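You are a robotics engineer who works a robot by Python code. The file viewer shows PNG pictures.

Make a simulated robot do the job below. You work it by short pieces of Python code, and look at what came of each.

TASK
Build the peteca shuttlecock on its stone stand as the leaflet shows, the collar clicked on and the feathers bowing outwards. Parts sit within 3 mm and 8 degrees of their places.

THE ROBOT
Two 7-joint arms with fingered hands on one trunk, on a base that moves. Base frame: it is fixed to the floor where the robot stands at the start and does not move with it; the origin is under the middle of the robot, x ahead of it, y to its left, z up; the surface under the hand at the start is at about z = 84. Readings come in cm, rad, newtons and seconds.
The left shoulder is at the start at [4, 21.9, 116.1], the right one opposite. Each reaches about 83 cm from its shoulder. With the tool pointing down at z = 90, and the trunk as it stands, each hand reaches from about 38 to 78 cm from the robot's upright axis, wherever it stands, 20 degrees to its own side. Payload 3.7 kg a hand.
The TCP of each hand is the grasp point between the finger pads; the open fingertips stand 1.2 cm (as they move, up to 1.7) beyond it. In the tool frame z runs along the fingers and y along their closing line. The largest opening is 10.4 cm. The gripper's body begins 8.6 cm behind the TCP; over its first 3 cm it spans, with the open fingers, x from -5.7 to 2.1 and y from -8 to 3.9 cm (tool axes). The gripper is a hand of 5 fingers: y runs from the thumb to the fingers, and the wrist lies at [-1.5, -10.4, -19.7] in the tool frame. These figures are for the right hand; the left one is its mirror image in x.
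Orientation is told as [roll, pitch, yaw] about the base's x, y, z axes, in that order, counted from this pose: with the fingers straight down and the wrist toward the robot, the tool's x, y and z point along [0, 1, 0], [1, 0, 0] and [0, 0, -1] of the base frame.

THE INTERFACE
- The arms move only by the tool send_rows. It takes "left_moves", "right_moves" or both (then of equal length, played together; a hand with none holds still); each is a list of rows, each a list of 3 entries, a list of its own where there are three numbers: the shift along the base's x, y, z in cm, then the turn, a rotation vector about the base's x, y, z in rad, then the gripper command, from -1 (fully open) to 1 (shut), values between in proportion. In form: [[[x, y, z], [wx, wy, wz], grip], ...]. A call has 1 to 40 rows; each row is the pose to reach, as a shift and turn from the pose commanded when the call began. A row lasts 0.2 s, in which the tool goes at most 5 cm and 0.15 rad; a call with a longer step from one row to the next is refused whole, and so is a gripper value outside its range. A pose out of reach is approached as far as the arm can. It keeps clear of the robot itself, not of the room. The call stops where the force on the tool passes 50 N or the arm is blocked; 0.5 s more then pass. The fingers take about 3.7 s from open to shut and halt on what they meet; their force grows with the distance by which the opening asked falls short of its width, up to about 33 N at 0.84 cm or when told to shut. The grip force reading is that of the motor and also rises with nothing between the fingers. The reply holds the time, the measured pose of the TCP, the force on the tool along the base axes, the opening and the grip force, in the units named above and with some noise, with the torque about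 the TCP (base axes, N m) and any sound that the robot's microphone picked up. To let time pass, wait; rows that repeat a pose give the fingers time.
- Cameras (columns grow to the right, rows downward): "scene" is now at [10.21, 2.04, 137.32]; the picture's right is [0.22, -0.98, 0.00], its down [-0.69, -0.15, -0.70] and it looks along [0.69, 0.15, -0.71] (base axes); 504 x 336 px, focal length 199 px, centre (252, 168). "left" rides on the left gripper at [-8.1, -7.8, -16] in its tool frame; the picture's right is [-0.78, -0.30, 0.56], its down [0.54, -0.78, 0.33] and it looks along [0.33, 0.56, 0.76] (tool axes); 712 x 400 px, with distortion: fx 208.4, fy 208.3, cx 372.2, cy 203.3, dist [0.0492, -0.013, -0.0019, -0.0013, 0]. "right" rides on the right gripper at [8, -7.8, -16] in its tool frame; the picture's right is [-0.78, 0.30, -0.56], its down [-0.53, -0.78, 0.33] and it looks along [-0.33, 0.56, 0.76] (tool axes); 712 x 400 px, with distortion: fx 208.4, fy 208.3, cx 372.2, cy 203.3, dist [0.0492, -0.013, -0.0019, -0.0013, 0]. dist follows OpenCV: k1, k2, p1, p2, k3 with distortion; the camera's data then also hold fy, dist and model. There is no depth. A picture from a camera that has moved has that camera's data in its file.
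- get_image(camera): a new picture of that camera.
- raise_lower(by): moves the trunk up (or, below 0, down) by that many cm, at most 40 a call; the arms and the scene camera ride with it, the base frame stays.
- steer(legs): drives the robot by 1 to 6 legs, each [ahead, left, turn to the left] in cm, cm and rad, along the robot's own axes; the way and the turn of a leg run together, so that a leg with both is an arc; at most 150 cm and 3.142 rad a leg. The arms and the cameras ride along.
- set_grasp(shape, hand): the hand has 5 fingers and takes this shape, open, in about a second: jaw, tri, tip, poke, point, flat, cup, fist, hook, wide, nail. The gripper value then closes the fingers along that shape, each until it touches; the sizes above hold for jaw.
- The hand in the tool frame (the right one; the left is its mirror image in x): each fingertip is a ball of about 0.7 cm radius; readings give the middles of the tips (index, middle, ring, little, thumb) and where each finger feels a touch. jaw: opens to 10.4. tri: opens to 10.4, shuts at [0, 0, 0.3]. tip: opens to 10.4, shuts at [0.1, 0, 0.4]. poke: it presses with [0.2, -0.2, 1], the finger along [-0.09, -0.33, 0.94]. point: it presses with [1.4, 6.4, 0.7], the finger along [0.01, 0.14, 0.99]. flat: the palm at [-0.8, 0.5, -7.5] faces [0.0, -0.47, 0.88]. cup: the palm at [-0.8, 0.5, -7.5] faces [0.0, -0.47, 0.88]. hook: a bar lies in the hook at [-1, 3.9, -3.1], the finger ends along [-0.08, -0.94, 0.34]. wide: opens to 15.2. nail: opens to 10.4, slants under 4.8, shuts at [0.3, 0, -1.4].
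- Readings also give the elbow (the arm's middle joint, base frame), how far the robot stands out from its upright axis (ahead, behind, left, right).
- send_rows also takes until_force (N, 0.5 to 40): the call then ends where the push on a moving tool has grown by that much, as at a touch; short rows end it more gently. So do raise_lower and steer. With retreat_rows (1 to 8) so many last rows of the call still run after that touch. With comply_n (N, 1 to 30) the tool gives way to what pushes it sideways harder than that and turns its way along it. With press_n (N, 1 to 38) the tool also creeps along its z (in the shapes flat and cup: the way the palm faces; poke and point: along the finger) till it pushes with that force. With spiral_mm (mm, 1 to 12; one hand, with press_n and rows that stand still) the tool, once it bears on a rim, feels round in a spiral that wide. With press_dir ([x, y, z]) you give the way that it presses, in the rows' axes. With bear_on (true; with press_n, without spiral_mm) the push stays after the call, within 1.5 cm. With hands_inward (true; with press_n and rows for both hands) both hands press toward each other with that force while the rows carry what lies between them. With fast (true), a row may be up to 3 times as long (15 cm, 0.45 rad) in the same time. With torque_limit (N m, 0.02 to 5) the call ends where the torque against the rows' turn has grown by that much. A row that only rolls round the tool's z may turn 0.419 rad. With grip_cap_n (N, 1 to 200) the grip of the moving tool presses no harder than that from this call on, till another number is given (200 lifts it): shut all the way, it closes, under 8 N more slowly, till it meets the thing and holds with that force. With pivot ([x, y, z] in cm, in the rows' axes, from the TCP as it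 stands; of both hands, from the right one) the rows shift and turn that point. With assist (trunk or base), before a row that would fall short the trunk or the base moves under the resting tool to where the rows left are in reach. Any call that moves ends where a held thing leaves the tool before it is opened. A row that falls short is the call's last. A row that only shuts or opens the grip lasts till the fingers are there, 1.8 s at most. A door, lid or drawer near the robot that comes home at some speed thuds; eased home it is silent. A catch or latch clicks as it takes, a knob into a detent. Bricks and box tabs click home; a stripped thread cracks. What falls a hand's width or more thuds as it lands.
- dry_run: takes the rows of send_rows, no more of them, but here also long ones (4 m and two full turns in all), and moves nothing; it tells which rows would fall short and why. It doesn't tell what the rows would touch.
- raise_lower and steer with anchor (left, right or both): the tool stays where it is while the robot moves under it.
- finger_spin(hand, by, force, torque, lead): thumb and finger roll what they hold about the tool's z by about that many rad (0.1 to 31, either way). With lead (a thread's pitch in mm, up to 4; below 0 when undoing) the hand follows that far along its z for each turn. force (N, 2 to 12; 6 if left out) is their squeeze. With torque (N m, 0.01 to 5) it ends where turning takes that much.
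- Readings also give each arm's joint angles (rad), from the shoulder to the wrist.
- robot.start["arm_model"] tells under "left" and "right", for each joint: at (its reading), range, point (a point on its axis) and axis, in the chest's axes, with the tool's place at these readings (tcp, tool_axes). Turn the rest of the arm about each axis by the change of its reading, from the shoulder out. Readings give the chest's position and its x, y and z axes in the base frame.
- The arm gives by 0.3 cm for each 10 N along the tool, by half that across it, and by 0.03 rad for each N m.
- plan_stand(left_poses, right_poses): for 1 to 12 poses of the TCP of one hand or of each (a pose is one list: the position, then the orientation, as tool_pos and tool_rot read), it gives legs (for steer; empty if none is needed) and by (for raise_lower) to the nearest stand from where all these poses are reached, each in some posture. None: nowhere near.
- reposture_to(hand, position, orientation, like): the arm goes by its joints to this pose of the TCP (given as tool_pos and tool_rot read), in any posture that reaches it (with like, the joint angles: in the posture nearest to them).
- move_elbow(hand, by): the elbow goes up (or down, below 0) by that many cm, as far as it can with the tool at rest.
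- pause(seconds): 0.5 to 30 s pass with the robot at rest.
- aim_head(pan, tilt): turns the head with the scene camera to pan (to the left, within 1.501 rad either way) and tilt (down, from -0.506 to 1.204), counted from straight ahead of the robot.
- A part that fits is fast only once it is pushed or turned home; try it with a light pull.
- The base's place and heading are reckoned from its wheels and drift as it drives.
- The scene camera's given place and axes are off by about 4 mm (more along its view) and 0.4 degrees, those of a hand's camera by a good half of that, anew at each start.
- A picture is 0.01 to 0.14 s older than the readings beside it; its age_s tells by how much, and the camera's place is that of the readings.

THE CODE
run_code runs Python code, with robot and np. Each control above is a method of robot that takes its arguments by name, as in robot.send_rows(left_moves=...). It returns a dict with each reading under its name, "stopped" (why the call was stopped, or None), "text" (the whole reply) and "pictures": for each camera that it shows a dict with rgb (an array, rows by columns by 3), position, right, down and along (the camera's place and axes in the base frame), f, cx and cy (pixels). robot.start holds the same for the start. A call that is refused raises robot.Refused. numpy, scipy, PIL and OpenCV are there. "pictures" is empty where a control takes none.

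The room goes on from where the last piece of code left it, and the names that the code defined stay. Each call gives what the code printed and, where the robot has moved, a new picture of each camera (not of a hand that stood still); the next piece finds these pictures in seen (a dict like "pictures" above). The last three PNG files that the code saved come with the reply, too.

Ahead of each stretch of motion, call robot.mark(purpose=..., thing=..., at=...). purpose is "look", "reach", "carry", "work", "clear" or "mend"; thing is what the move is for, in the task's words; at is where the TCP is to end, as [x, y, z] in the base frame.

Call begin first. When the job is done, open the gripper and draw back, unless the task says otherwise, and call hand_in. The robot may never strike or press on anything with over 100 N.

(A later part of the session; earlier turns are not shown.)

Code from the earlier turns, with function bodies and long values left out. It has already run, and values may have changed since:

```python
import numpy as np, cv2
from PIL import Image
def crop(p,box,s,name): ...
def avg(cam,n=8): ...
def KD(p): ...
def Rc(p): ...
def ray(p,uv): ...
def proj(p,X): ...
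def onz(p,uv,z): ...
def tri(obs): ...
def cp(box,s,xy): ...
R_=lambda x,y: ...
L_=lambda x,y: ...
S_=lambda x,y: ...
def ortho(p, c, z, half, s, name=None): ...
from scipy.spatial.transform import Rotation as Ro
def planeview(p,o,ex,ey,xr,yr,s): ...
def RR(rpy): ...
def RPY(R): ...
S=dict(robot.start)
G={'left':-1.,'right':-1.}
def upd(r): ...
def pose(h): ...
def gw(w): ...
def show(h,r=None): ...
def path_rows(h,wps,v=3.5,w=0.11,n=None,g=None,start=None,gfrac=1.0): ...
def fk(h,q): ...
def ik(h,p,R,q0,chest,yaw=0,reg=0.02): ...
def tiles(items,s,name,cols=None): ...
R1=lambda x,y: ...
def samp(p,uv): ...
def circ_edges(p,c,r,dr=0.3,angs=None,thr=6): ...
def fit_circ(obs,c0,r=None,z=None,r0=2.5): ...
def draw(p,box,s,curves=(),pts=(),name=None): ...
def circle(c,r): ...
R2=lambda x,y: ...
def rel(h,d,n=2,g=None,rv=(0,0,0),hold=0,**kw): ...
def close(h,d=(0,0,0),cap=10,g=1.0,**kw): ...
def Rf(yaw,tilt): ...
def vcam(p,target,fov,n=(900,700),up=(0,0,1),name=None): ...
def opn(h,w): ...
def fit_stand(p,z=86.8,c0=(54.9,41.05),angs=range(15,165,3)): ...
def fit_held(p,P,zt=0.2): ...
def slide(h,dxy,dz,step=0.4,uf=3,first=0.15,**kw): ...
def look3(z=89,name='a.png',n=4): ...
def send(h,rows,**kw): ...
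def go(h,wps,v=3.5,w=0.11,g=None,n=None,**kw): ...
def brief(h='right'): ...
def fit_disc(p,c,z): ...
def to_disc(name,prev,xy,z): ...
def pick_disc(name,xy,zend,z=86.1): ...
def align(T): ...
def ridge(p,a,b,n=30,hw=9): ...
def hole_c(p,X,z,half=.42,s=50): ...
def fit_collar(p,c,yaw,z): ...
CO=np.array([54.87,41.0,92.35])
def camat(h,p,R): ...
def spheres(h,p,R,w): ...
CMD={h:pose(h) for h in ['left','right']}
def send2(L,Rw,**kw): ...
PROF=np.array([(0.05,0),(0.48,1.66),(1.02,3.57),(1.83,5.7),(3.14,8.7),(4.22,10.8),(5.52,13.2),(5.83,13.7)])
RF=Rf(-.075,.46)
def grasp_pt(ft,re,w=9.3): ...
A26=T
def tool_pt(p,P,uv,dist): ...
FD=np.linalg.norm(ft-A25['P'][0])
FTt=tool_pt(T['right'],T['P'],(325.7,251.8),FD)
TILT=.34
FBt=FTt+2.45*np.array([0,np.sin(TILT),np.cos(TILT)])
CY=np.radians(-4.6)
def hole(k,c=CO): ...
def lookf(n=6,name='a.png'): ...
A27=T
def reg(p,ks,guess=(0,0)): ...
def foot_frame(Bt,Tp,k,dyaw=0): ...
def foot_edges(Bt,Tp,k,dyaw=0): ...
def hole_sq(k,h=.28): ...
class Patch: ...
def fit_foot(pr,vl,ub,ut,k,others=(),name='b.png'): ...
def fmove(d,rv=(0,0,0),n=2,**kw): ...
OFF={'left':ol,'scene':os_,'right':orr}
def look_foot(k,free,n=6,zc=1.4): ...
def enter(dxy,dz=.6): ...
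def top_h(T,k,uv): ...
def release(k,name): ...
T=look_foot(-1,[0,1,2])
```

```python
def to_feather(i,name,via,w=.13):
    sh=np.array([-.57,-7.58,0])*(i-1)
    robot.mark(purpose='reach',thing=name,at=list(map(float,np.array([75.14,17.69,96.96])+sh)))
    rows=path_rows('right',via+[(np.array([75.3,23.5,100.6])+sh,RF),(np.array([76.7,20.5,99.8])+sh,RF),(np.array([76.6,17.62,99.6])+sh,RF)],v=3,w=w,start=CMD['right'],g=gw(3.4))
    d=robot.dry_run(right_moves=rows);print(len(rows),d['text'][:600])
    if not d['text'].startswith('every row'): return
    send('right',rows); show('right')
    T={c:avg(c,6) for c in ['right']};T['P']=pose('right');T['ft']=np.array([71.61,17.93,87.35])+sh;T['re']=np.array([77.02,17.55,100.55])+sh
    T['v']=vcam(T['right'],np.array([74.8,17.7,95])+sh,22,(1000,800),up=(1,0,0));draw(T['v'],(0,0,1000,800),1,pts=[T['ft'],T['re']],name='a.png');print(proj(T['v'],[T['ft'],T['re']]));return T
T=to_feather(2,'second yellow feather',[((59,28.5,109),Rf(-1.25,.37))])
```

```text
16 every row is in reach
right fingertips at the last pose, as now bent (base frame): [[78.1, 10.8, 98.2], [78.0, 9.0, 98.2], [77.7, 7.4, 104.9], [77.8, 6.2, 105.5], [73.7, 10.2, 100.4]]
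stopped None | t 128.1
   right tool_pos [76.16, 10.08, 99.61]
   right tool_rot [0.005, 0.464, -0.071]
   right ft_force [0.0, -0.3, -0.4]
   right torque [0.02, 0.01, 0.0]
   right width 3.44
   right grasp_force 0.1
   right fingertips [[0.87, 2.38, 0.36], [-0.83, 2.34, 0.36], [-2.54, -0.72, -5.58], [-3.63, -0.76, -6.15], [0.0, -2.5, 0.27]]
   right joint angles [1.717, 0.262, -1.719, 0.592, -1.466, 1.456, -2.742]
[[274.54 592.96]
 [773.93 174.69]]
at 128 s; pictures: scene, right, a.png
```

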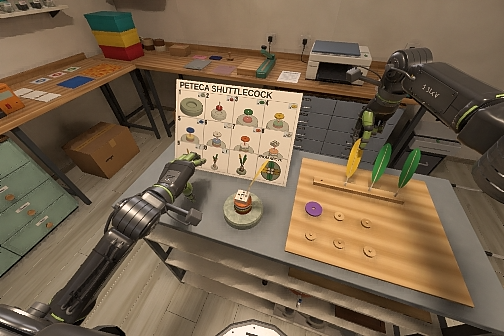

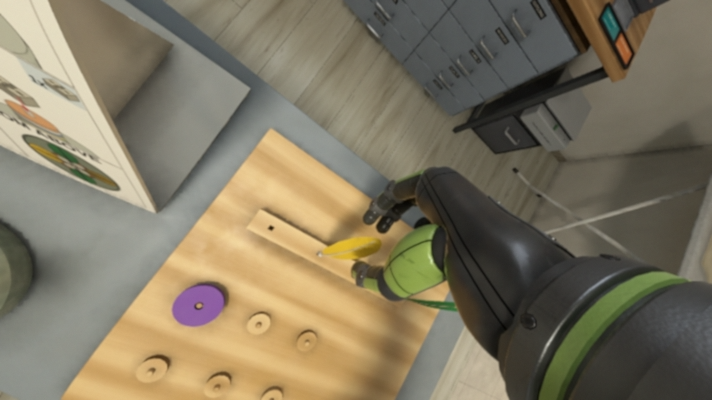

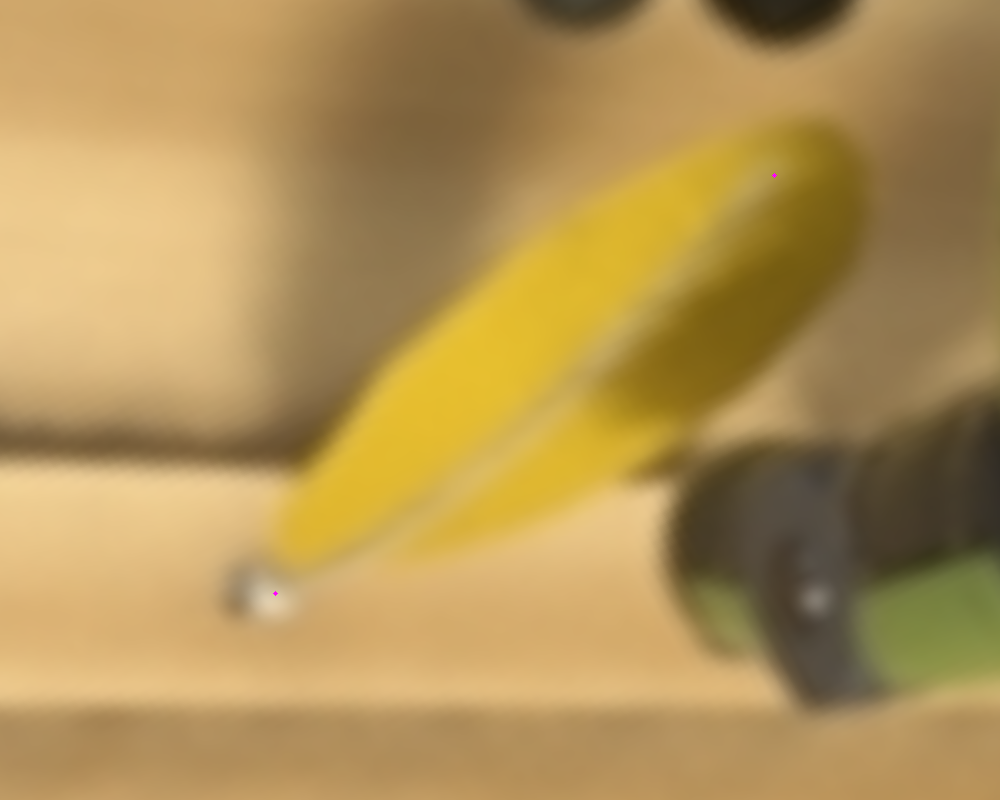

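```python
def take_feather(T,uft,ure,name,k):
    global FTt,FBt
    ft=onz(T['v'],uft,87.35);re=onz(T['v'],ure,100.55);gp=grasp_pt(ft,re);print(ft,re,gp)
    go('right',[(gp,RF)],v=1.2,g=gw(1.6)); brief()
    close('right',cap=6); brief()
    if 'right_touch' not in S['text']: return
    e=hole(k)-[0,0,1.6]-Rf(CY+k*np.pi/2,TILT)@FBt
    robot.mark(purpose='carry',thing=name,at=list(map(float,e)))
    rel('right',(0.12,0,2.4),n=4); brief()
    U={c:avg(c,6) for c in ['right','scene']};U['P']=pose('right')
    tiles([(A26['right'],(315,225,375,275)),(U['right'],(315,225,375,275))],12,'b.png');return U
FBt=A27['P'][1].T@(hole(-1)+[.04,-.05,.88]-A27['P'][0]);FB1=FBt.copy();FT1=FTt.copy();print(FBt)
def carry2(p0):
    Rg=Rf(CY+np.pi/2,TILT); tg=hole(1)+[0,0,.7]-Rg@FBt
    return tg,[(p0+[-3,1,2.5],Rf(-.3,.42)),((66,17,105.5),Rf(-1.6,TILT)),((61,26,106.8),Rf(-3.1,TILT)),((60.5,37,107),Rf(-4.3,TILT)),(tg+[2.5,-.3,1.2],Rf(-4.72,TILT)),(tg,Rg)]
p0=np.array([74.7,10.1,99.4]);tg,w_=carry2(p0);print(tg)
def dry(wps):
    p0,Ra=CMD['right'];rows=path_rows('right',wps,start=CMD['right'],n=40);return robot.dry_run(right_moves=rows)['text']
print(dry(w_+[(tg-[0,0,2.3],None),(tg+[.3,3.6,4.5],None)]))
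q=np.array(S['right_joint angles']);ch=np.array(S['chest position'])
for p,R in w_+[(tg+[.3,3.6,4.5],w_[-1][1])]:
    q,e,pts=ik('right',p,R,q,ch);print(q,round(e,2),pts[3])
```

```text
[ 0.47  1.74 12.71]
[ 55.63  44.63 105.61]
right hand would fall short: row 25, 26, 27, 28, 29, 30, 31, 32, 33, 34, 35, 36, 37, 38, 39, 40 (row 25: joint 7 at its end (1 is at the shoulder); short by 0.3 cm and 2.094 rad; another posture of the arm reaches the last pose; with assist the robot looks for a place from which the rows are in reach)
right fingertips at the last pose, as now bent (base frame): [[55.2, 50.4, 108.9], [57.0, 50.3, 108.9], [58.5, 49.3, 115.6], [59.7, 49.3, 116.2], [55.7, 45.8, 110.6]]
[ 1.81  0.45 -1.75  1.08 -1.52  1.47 -2.23] 0.0 [ 44.75  -5.04 122.52]
[ 1.99  0.31 -1.89  1.26 -1.33  1.77 -0.68] 0.0 [ 44.41  -0.99 127.86]
[ 2.11  0.07 -2.08  1.11 -0.66  1.66  0.81] 0.0 [ 43.91   6.56 131.21]
[ 2.16 -0.17 -2.23  0.94 -0.37  1.3   1.93] 0.0 [ 42.61  13.86 131.94]
[ 2.19 -0.33 -2.25  0.89 -0.34  1.17  2.43] 0.0 [ 40.77  18.76 132.03]
[ 2.26 -0.32 -2.26  1.07 -0.33  1.04  2.55] 0.0 [ 39.71  18.25 133.87]
[ 2.01 -0.35 -1.7   0.75 -0.97  1.4   2.75] 0.0 [ 42.57  19.75 127.93]
at 128 s; pictures: scene
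```

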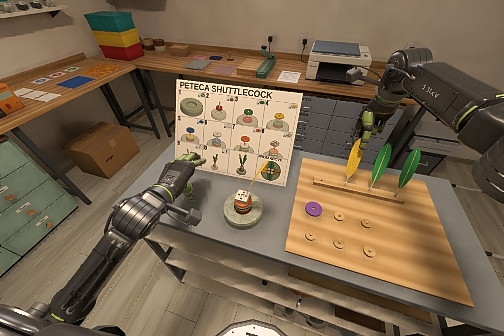

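```python
_pr=path_rows
def path_rows(*a,**k):
    rows=_pr(*a,**k);prev=np.zeros(3)
    for r_ in rows:
        v=np.array(r_[1]);n=np.linalg.norm(v)
        if n>1e-6:
            v2=v*(1-2*np.pi/n)
            if np.linalg.norm(v2-prev)<np.linalg.norm(v-prev): v=v2
        r_[1]=list(map(float,v));prev=v
    return rows
print(dry(w_+[(tg-[0,0,2.3],None),(tg+[.3,3.6,4.5],None)]))
```

```text
every row is in reach
right fingertips at the last pose, as now bent (base frame): [[55.2, 50.4, 108.9], [57.0, 50.3, 108.9], [58.5, 49.3, 115.6], [59.7, 49.3, 116.2], [55.7, 45.8, 110.6]]
at 128 s; pictures: scene
```

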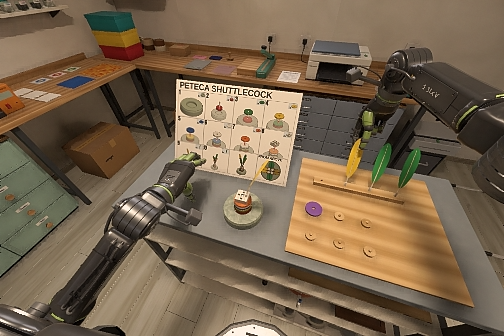

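```python
U=take_feather(T,(272,600),(772,168),'second yellow feather',1)
def feather_sph(k,lean=.9):
    u=(hole(k)-CO)/1.08;t=np.cross([0,0,1],u);P=[];Rd=[]
    for w in np.arange(-1,13.8,.7):
        c=hole(k)+[0,0,1.15+w]+lean*np.interp(w,PROF[:,1],PROF[:,0])*u;hw=np.interp(w,[1.6,3,6,10,12.5,13.7],[0,1.1,1.9,1.8,1.1,.3])
        for s in np.linspace(-hw,hw,5): P.append(c+s*t);Rd.append(.3)
    return np.array(P),np.array(Rd)
def held_sph(p,R):
    P,Rd=feather_sph(0,.8);P=np.vstack([P,hole(0)-[0,0,1.4]]);Rd=np.r_[Rd,.3];Rg=Rf(CY,TILT)
    return (P-(hole(0)-[0,0,1.6]-Rg@FBt))@Rg@R.T+p,Rd
def clearance(rows,ks,held=True,w=0.2):
    p0,Ra=CMD['right'];F=[feather_sph(k) for k in ks];FP=np.vstack([a for a,b in F]);FR=np.concatenate([b for a,b in F]);LP,LR=spheres('left',*pose('left'),10.4);out=[]
    dist=lambda A,B:(np.linalg.norm(A[0][:,None]-B[0],axis=2)-A[1][:,None]-B[1]).min()
    for r_ in rows:
        p=p0+r_[0];R=Ro.from_rotvec(r_[1]).as_matrix()@Ra;Hs=spheres('right',p,R,w);Fs=held_sph(p,R)
        out.append([dist(Hs,(FP,FR)),dist(Hs,(LP,LR)),dist(Fs,(FP,FR)) if held else 99,dist(Fs,(LP,LR)) if held else 99])
    return np.array(out)
tg,w_=carry2(CMD['right'][0]);rows=path_rows('right',w_,v=2.8,w=.135,start=CMD['right'],n=40)
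print(clearance(rows,[-1]).T.round(1)[:,18:]);print(max(Ro.from_matrix(Ro.from_rotvec(b[1]).as_matrix()@Ro.from_rotvec(a[1]).as_matrix().T).magnitude() for a,b in zip(rows,rows[1:])))
```

```text
[70.95 10.38 87.35] [ 76.5    9.99 100.55] [74.58 10.12 96.96]
None 129.5 [74.56, 10.1, 97.01] [0.005, 0.464, -0.071] F [-0.6, -0.2, 0.6] w 1.65 []
None 131.0 [74.58, 10.1, 97.05] [0.005, 0.464, -0.071] F [0.6, 0.2, -0.6] w 0.16 ['right_touch: [[0.83, 0.07, 0.42], [-0.87, 0.05, 0.31], -, -, [0.04, -0.23, 0.16]]']
None 132.3 [74.72, 10.14, 99.47] [0.005, 0.464, -0.071] F [0.4, 0.6, -0.5] w 0.08 ['right_touch: [[0.87, 0.12, 0.34], [-0.83, -0.09, 0.32], -, -, [0.04, -0.19, 0.25]]']
[[12.3 10.7  9.2  7.8  6.4  5.   3.9  3.1  2.7  2.2  2.3  2.   1.4  1.8  2.8  2.7  3.1  4.5  5.9  6.8  6.6  6.4]
 [27.8 26.4 25.1 23.8 22.7 21.7 20.9 20.3 19.8 19.4 18.7 17.9 17.1 16.2 15.2 14.2 13.1 11.2  9.   7.6  6.4  5.7]
 [14.1 13.2 12.3 11.4 10.5  9.7  8.9  8.1  7.4  6.7  6.1  5.6  4.9  4.1  3.2  2.4  1.8  1.6  2.4  2.7  2.   1.6]
 [30.2 29.5 28.7 28.  27.3 26.6 25.9 25.3 24.6 23.8 23.  22.2 21.2 20.2 19.1 17.9 16.6 14.4 11.8  9.8  8.8  8.3]]
0.12464112586923809
at 132 s; pictures: scene, right, b.png
```

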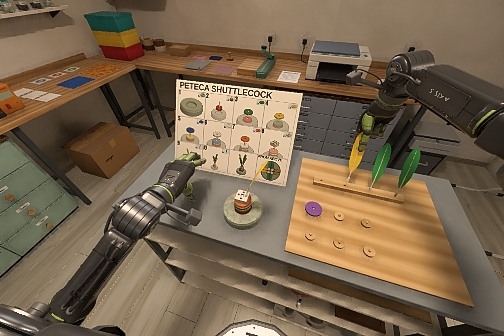

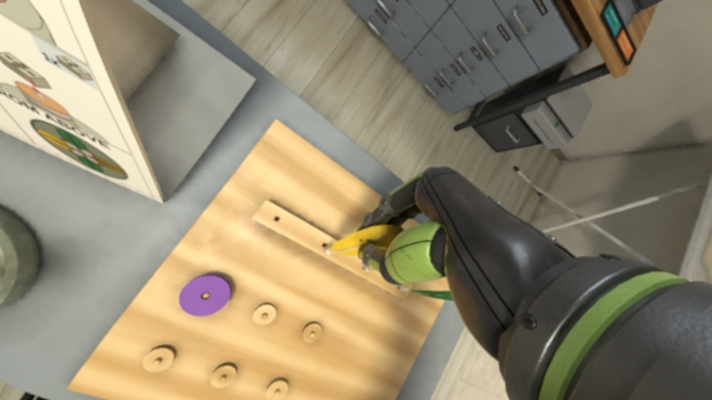

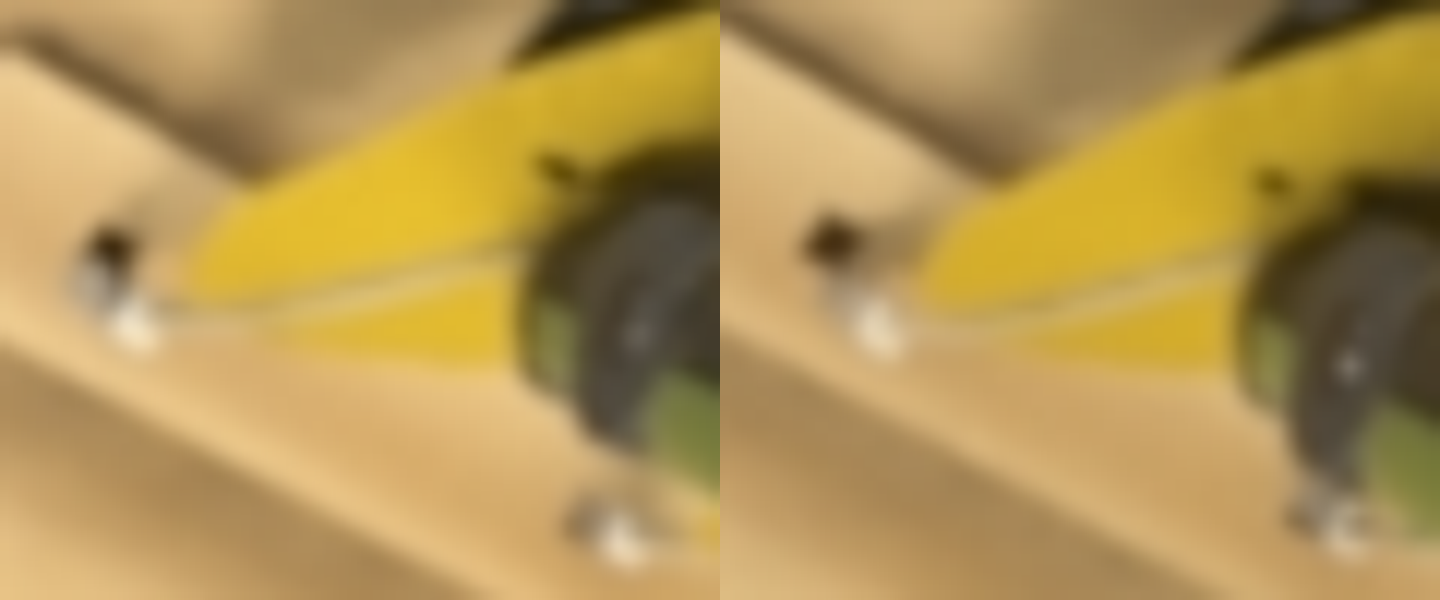

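```python
FTt=tool_pt(U['right'],U['P'],(327.6,252.3),FD);FBt=FTt+2.72*np.array([0,np.sin(TILT),np.cos(TILT)]);print(FBt)
Rg=Rf(CY+np.pi/2+.03,TILT); tg=hole(1)+[-.15,.1,.8]-Rg@FBt;p0=CMD['right'][0]
w_=[(p0+[-3,1,2.5],Rf(-.3,.42)),((66.5,17,105.5),Rf(-1.6,TILT)),((62.5,26,106.8),Rf(-3.1,TILT)),((61.7,37,107),Rf(-4.3,TILT)),(tg+[3,-.3,1.0],Rf(-4.72,TILT)),(tg,Rg)]
rows=path_rows('right',w_,v=2.6,w=.135,start=CMD['right'],n=40);print(clearance(rows,[-1]).min(0))
d=robot.dry_run(right_moves=rows);print(d['text'][:400])
if d['text'].startswith('every row'):
    send('right',rows); show('right')
    T=lookf()
```

```text
[ 0.03  1.67 12.76]
[2.55 5.43 1.7  8.32]
every row is in reach
right fingertips at the last pose, as now bent (base frame): [[54.2, 45.3, 105.1], [55.9, 45.2, 105.2], [57.5, 46.4, 112.0], [58.7, 46.6, 112.6], [54.9, 44.0, 105.7]]
stopped None | t 140.8
   right tool_pos [55.15, 45.0, 105.55]
   right tool_rot [0.004, 0.34, 1.524]
   right ft_force [0.0, 0.8, 0.1]
   right torque [0.0, 0.0, -0.03]
   right width 0.01
   right grasp_force 5.7
   right fingertips [[0.78, 0.63, 0.44], [-0.89, 0.48, 0.3], [-2.56, -0.59, -6.55], [-3.69, -0.54, -7.14], [0.03, -0.79, 0.29]]
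   right joint angles [1.922, -0.159, -1.663, 1.1, -1.108, 1.302, 2.857]
  >> right_touch: [[0.81, 0.09, 0.43], [-0.95, 0.03, 0.25], -, -, [-0.04, -0.2, 0.35]]
at 141 s; pictures: scene, right, a.png
```

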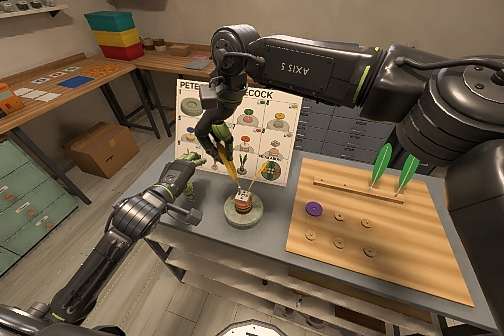

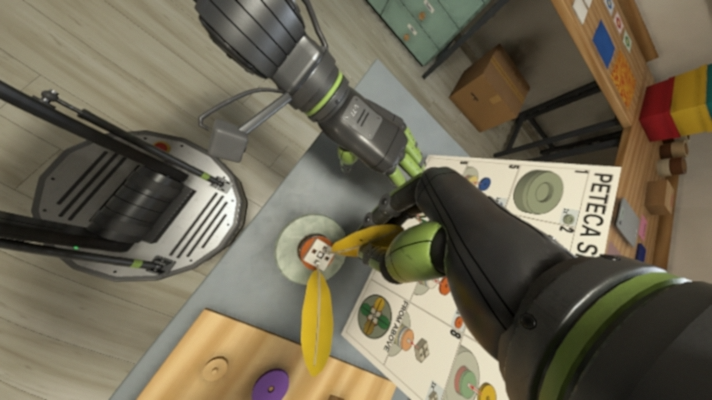

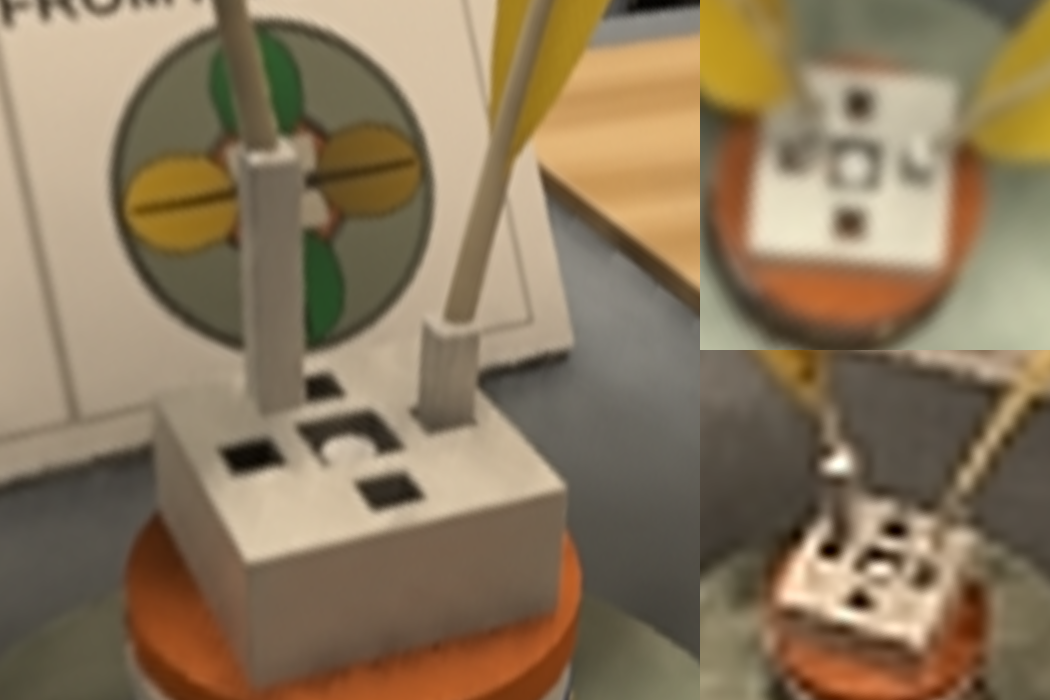

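```python
OFF['right']=(onz(T['vr'],(154,161),CO[2])-CO)[:2]
FR={'left':[1,2],'right':[0,2],'scene':[0,2]}
T=look_foot(1,FR)
```

```text
left [0.31 0.16] 0.02; right [0.21 0.37] 0.01; scene [-0.21 -0.05] 0.01;
at 141 s; pictures: a.png
```

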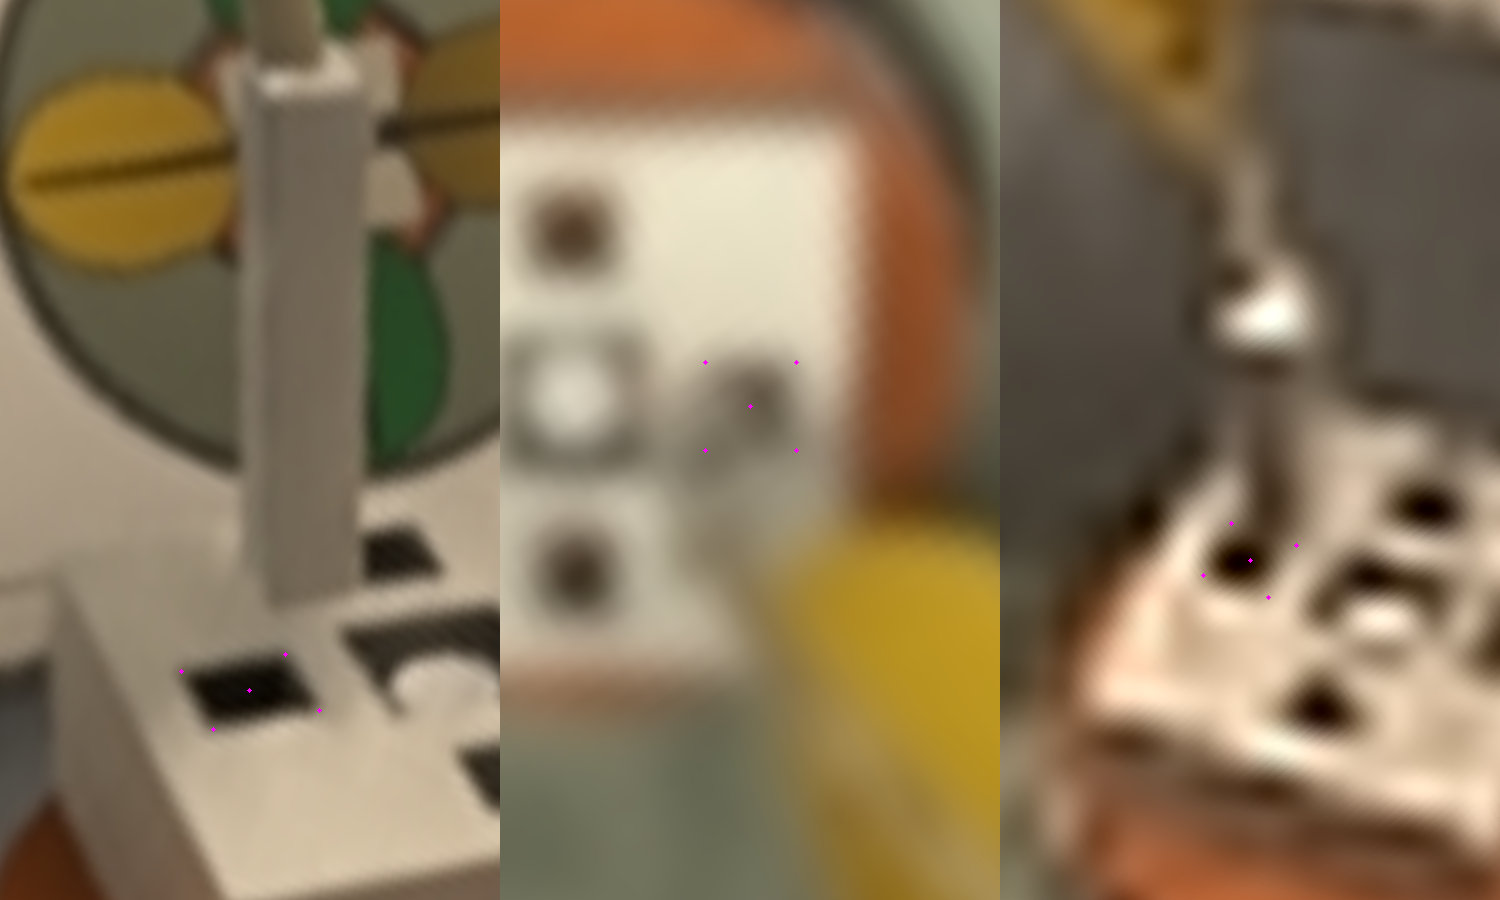

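```python
Bt,Tp=fit_foot(T['pr'],T['vl'],(302,576),(305,76),1,others=[-1])
def overlay(T,Bt,Tp,k): Image.fromarray(np.hstack([draw(T[v],(0,0,500,900),1,curves=foot_edges(Bt,Tp,k)+[hole_sq(k)]) for v in ['vl','vr','vs']])).save('a.png')
overlay(T,Bt,Tp,1)
pp,Rr=T['P'];print('kin',pp+Rr@FBt-np.r_[OFF['right'],0]-hole(1))
tiles([(U['right'],(305,225,365,275)),(T['right'],(305,225,365,275))],12,'c.png')
```

```text
x [-0.15 -0.03 -0.    0.    0.87] rms 9.0 bottom [-0.23 -0.19  0.77] top [-0.12 -0.23  3.38] L 2.61 [ 122.  121. -270.   67.   60.  229.  200.  -16.   -1.]
kin [-0.22 -0.12  0.61]
at 141 s; pictures: b.png, a.png, c.png
```

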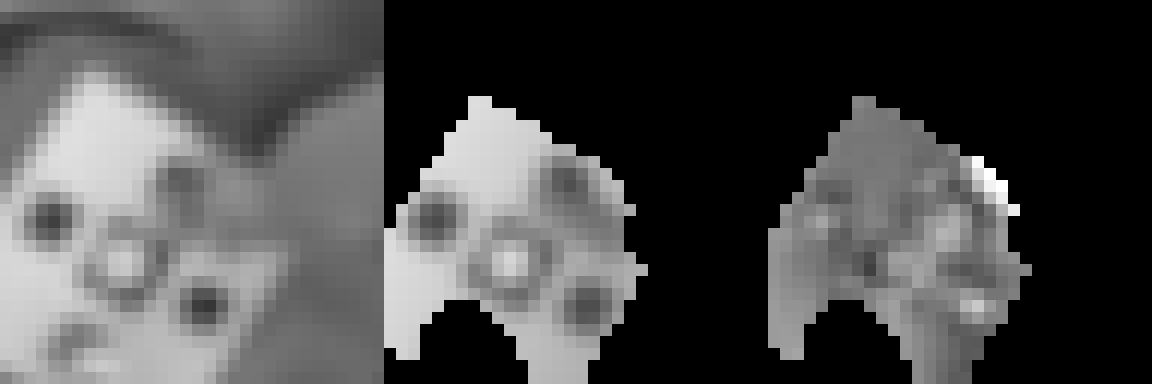

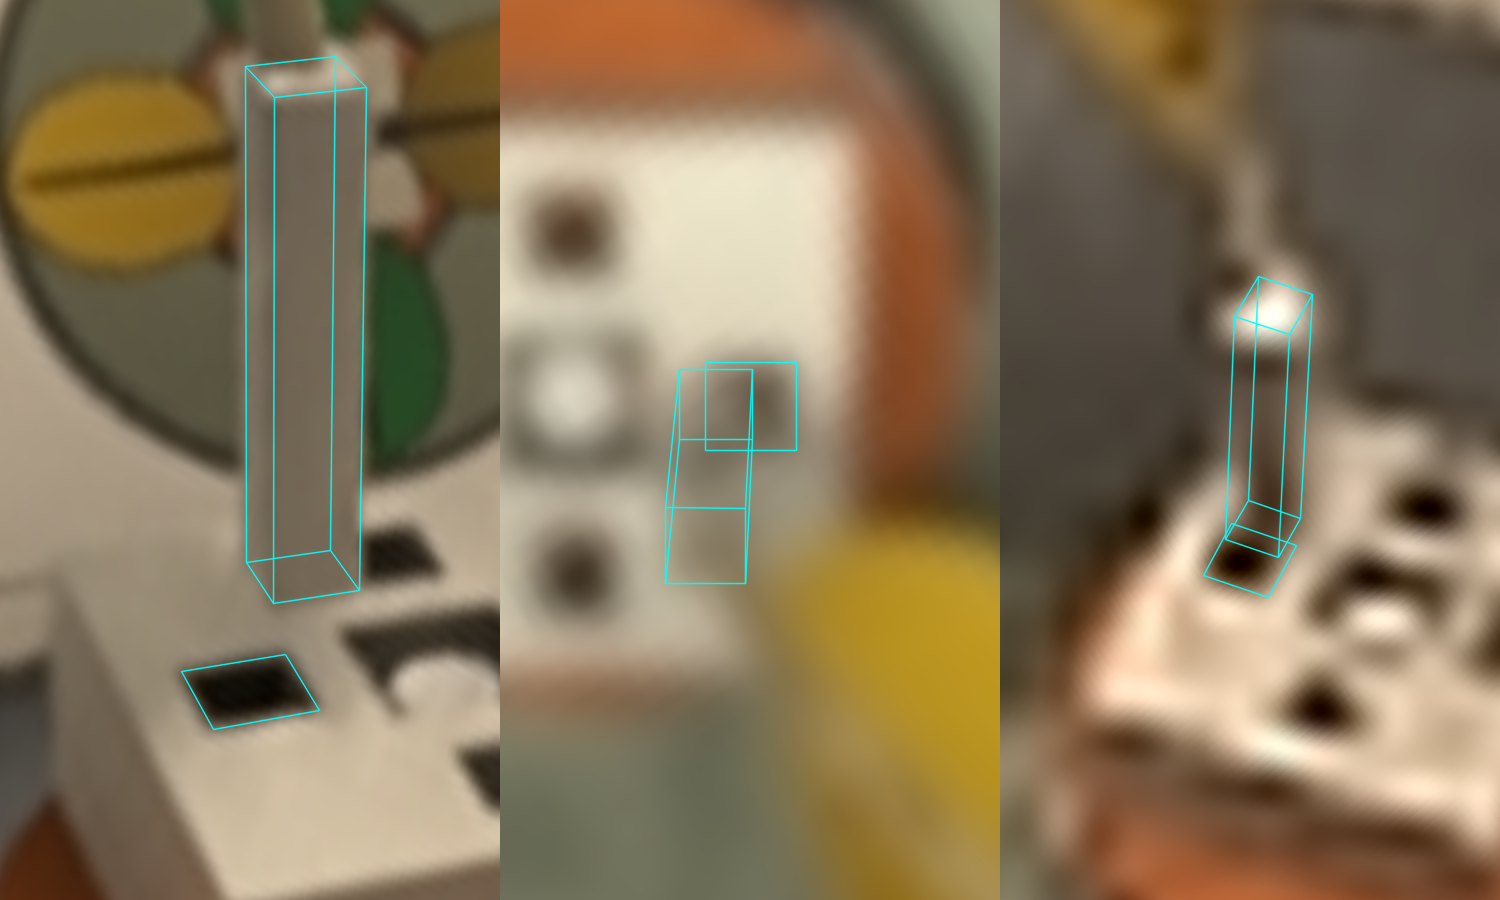

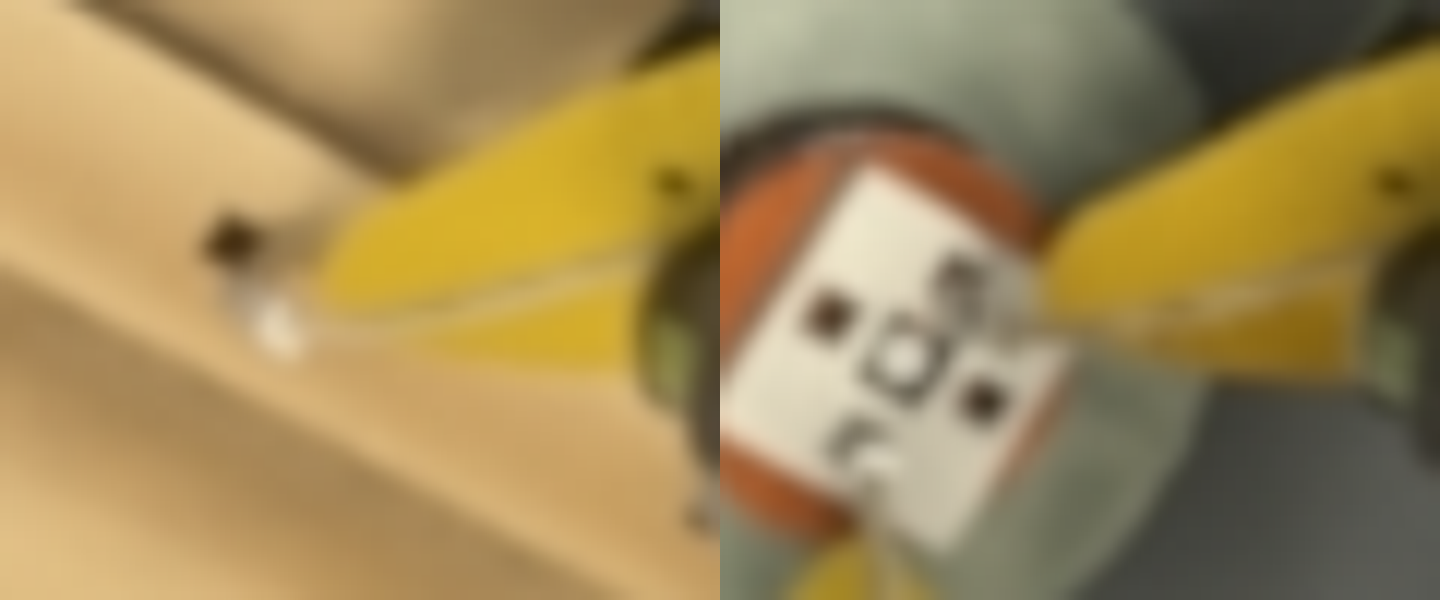

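```python
fmove((.15,.22,-.55)); brief(); FR={'left':[2],'right':[0,2],'scene':[0,2]}; T=look_foot(1,FR)
```

```text
None 141.6 [55.15, 45.06, 105.09] [0.006, 0.339, 1.525] F [0.2, 0.3, -0.6] w 0.02 ['right_touch: [[0.96, 0.07, 0.43], [-0.88, 0.1, 0.45], -, -, [-0.04, -0.14, 0.21]]']
left [0.3  0.15] 0.0; right [0.16 0.37] 0.01; scene [-0.24 -0.06] 0.01;
at 142 s; pictures: scene, right, a.png
```

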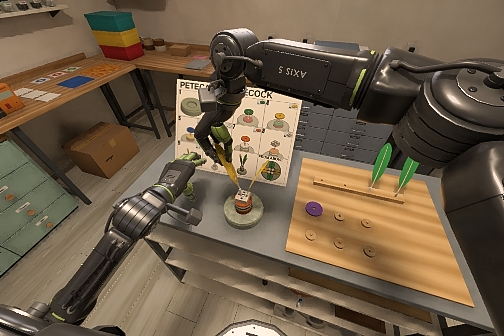

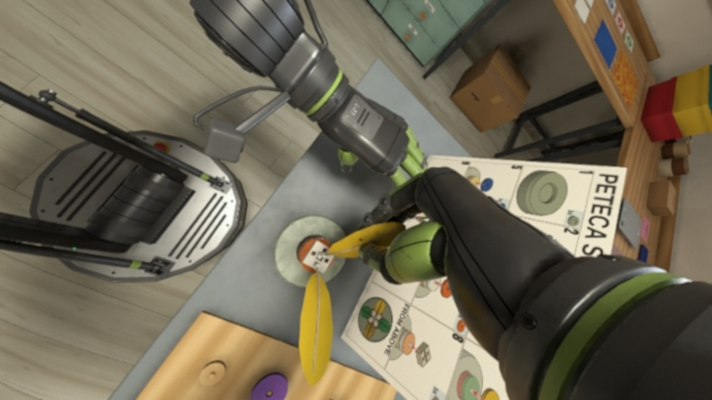

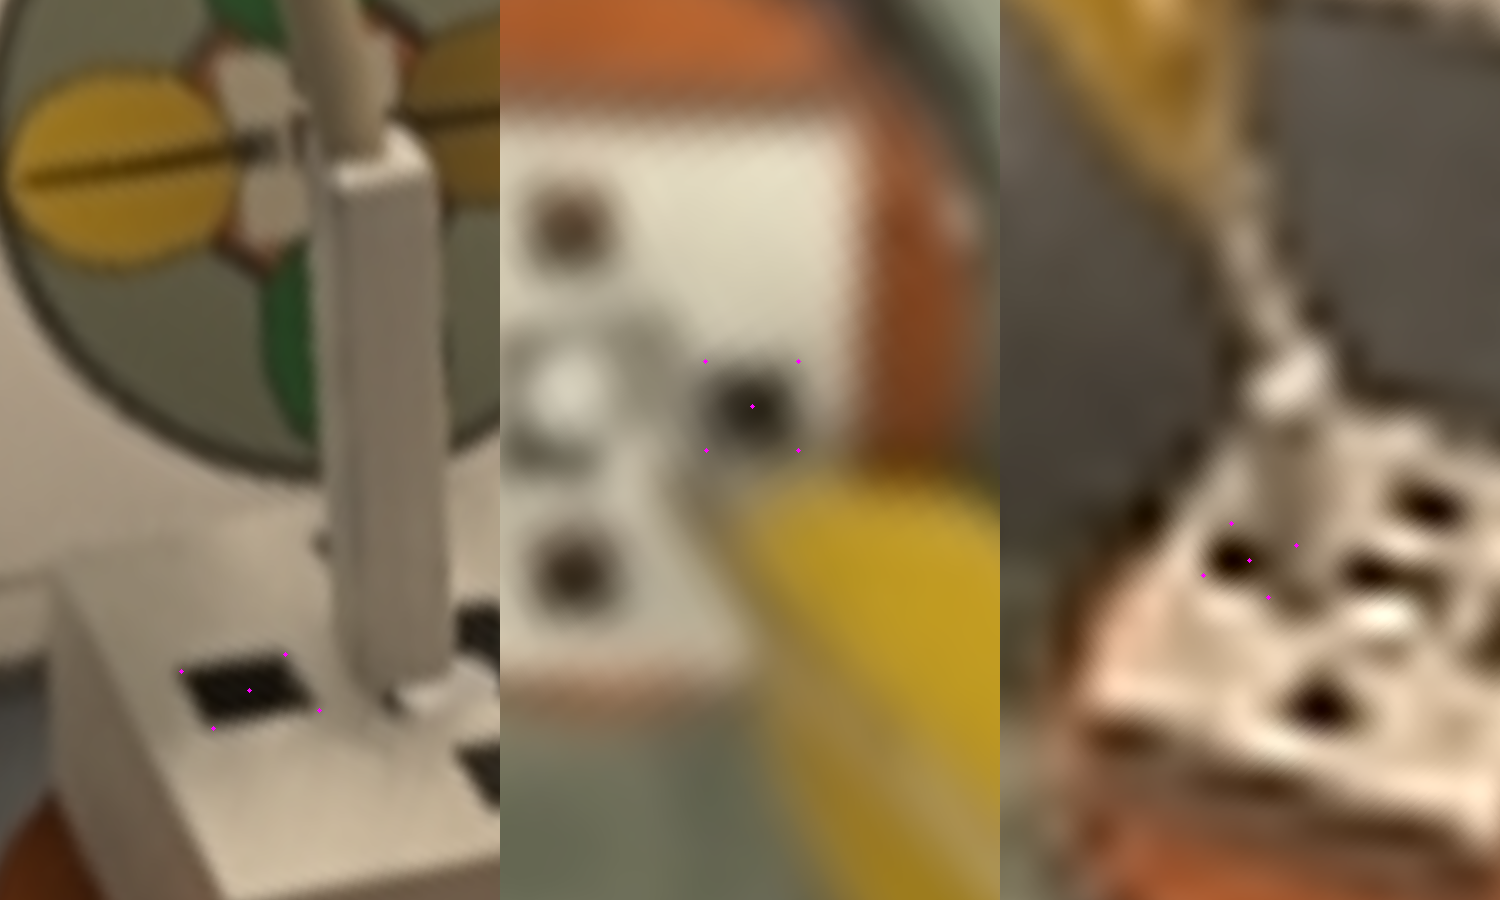

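```python
T1=T; ims=[T['vl']['rgb']]
for i in range(2):
    upd(robot.pause(seconds=0.5)); print(S['right_fingertips'],S['right_grasp_force']); brief()
    T=look_foot(1,FR); ims.append(T['vl']['rgb'])
Image.fromarray(np.hstack(ims)).save('b.png')
tiles([(U['right'],(305,215,385,275)),(T['right'],(305,215,385,275))],9,'c.png')
```

```text
[[0.88, 0.58, 0.44], [-0.97, 0.63, 0.37], [-2.56, -0.59, -6.55], [-3.69, -0.54, -7.14], [0.01, -0.72, 0.2]] 5.6
None 142.1 [55.15, 45.05, 105.11] [0.004, 0.339, 1.525] F [-0.6, -0.5, 0.1] w 0.02 ['right_touch: [[0.78, 0.08, 0.38], [-0.93, 0.09, 0.44], -, -, [-0.05, -0.1, 0.26]]']
left [0.3  0.16] 0.0; right [0.16 0.36] 0.01; scene [-0.23 -0.07] 0.01; 
[[0.88, 0.58, 0.44], [-0.97, 0.63, 0.37], [-2.56, -0.59, -6.55], [-3.69, -0.54, -7.14], [0.01, -0.72, 0.2]] 6.2
None 142.6 [55.16, 45.04, 105.12] [0.004, 0.339, 1.525] F [0.4, -0.1, -0.1] w 0.02 ['right_touch: [[0.88, 0.04, 0.45], [-0.88, 0.19, 0.45], -, -, [-0.05, -0.11, 0.3]]']
left [0.3  0.16] 0.0; right [0.17 0.35] 0.01; scene [-0.24 -0.07] 0.01;
at 143 s; pictures: scene, a.png, b.png, c.png
```

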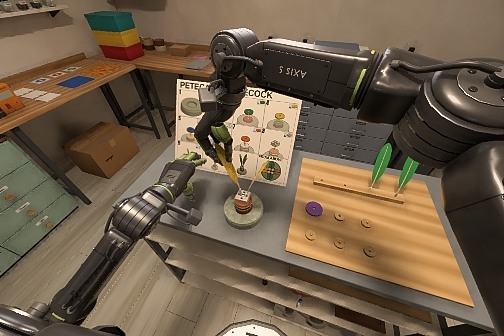

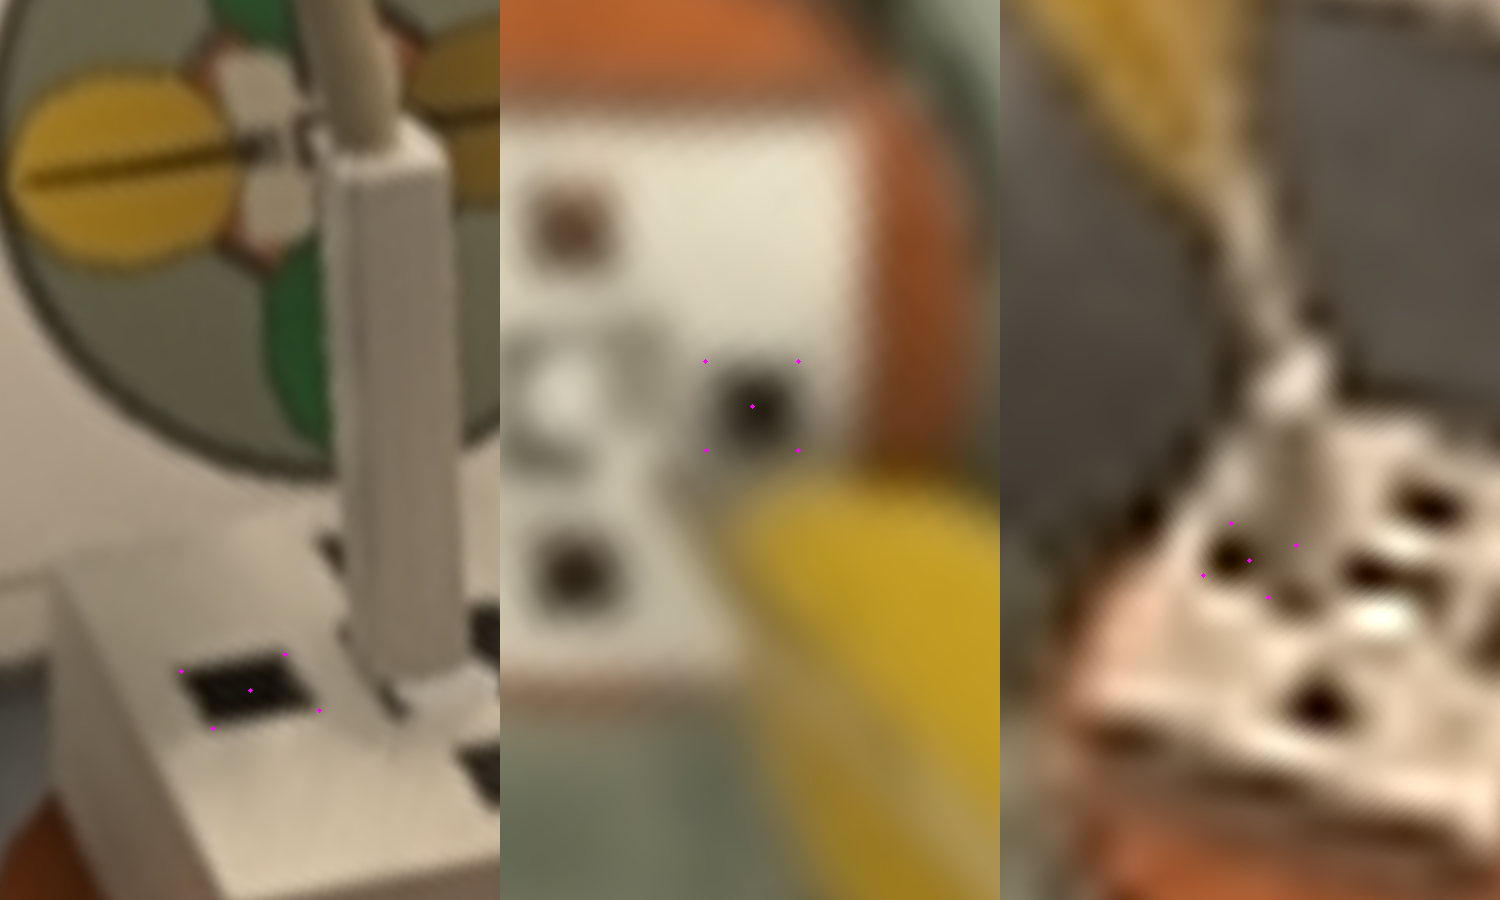

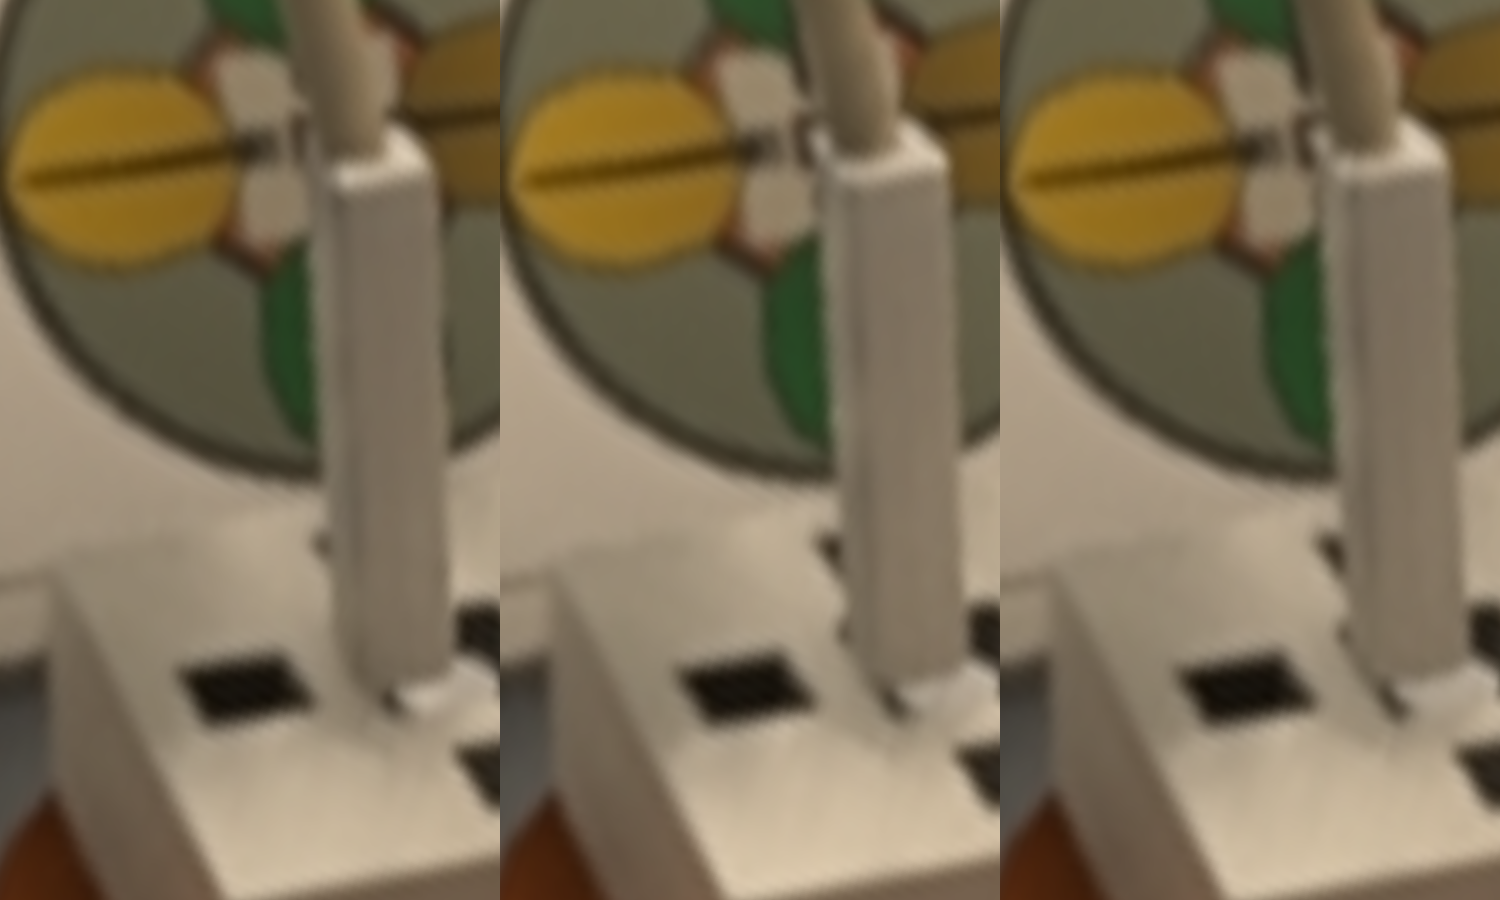

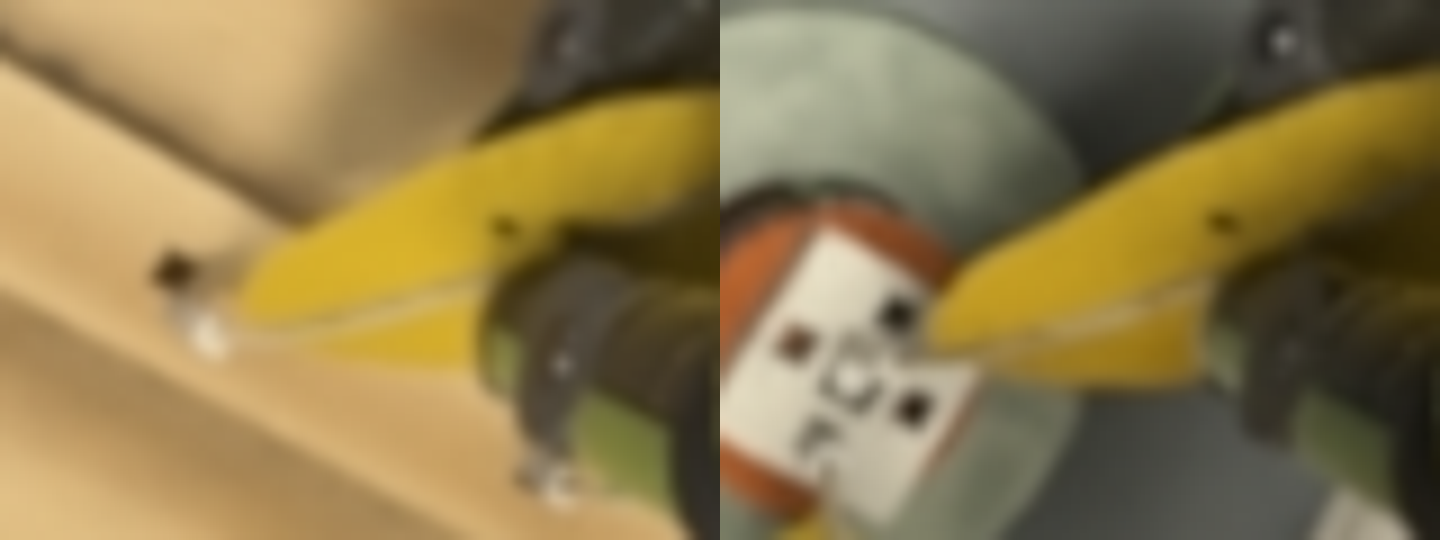

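```python
Bt,Tp=fit_foot(T['pr'],T['vl'],(405,655),(385,148),1,others=[-1]);overlay(T,Bt,Tp,1)
X,e=tri([(T['vl'],(385,148)),(T['vs'],(293,380))]);print(X-hole(1),e)
```

```text
x [-0.28 -0.18  0.02  0.02  0.92] rms 13.9 bottom [-0.55 -0.61  0.39] top [-0.4  -0.51  3.08] L 2.7 [ 142.  123. 1503.   35.   72.  210.  191.  -16.   -4.]
[-0.51 -0.5   3.1 ] [array([6.6, 5.6]), array([-2.1, -4.9])]
at 143 s; pictures: b.png, a.png
```

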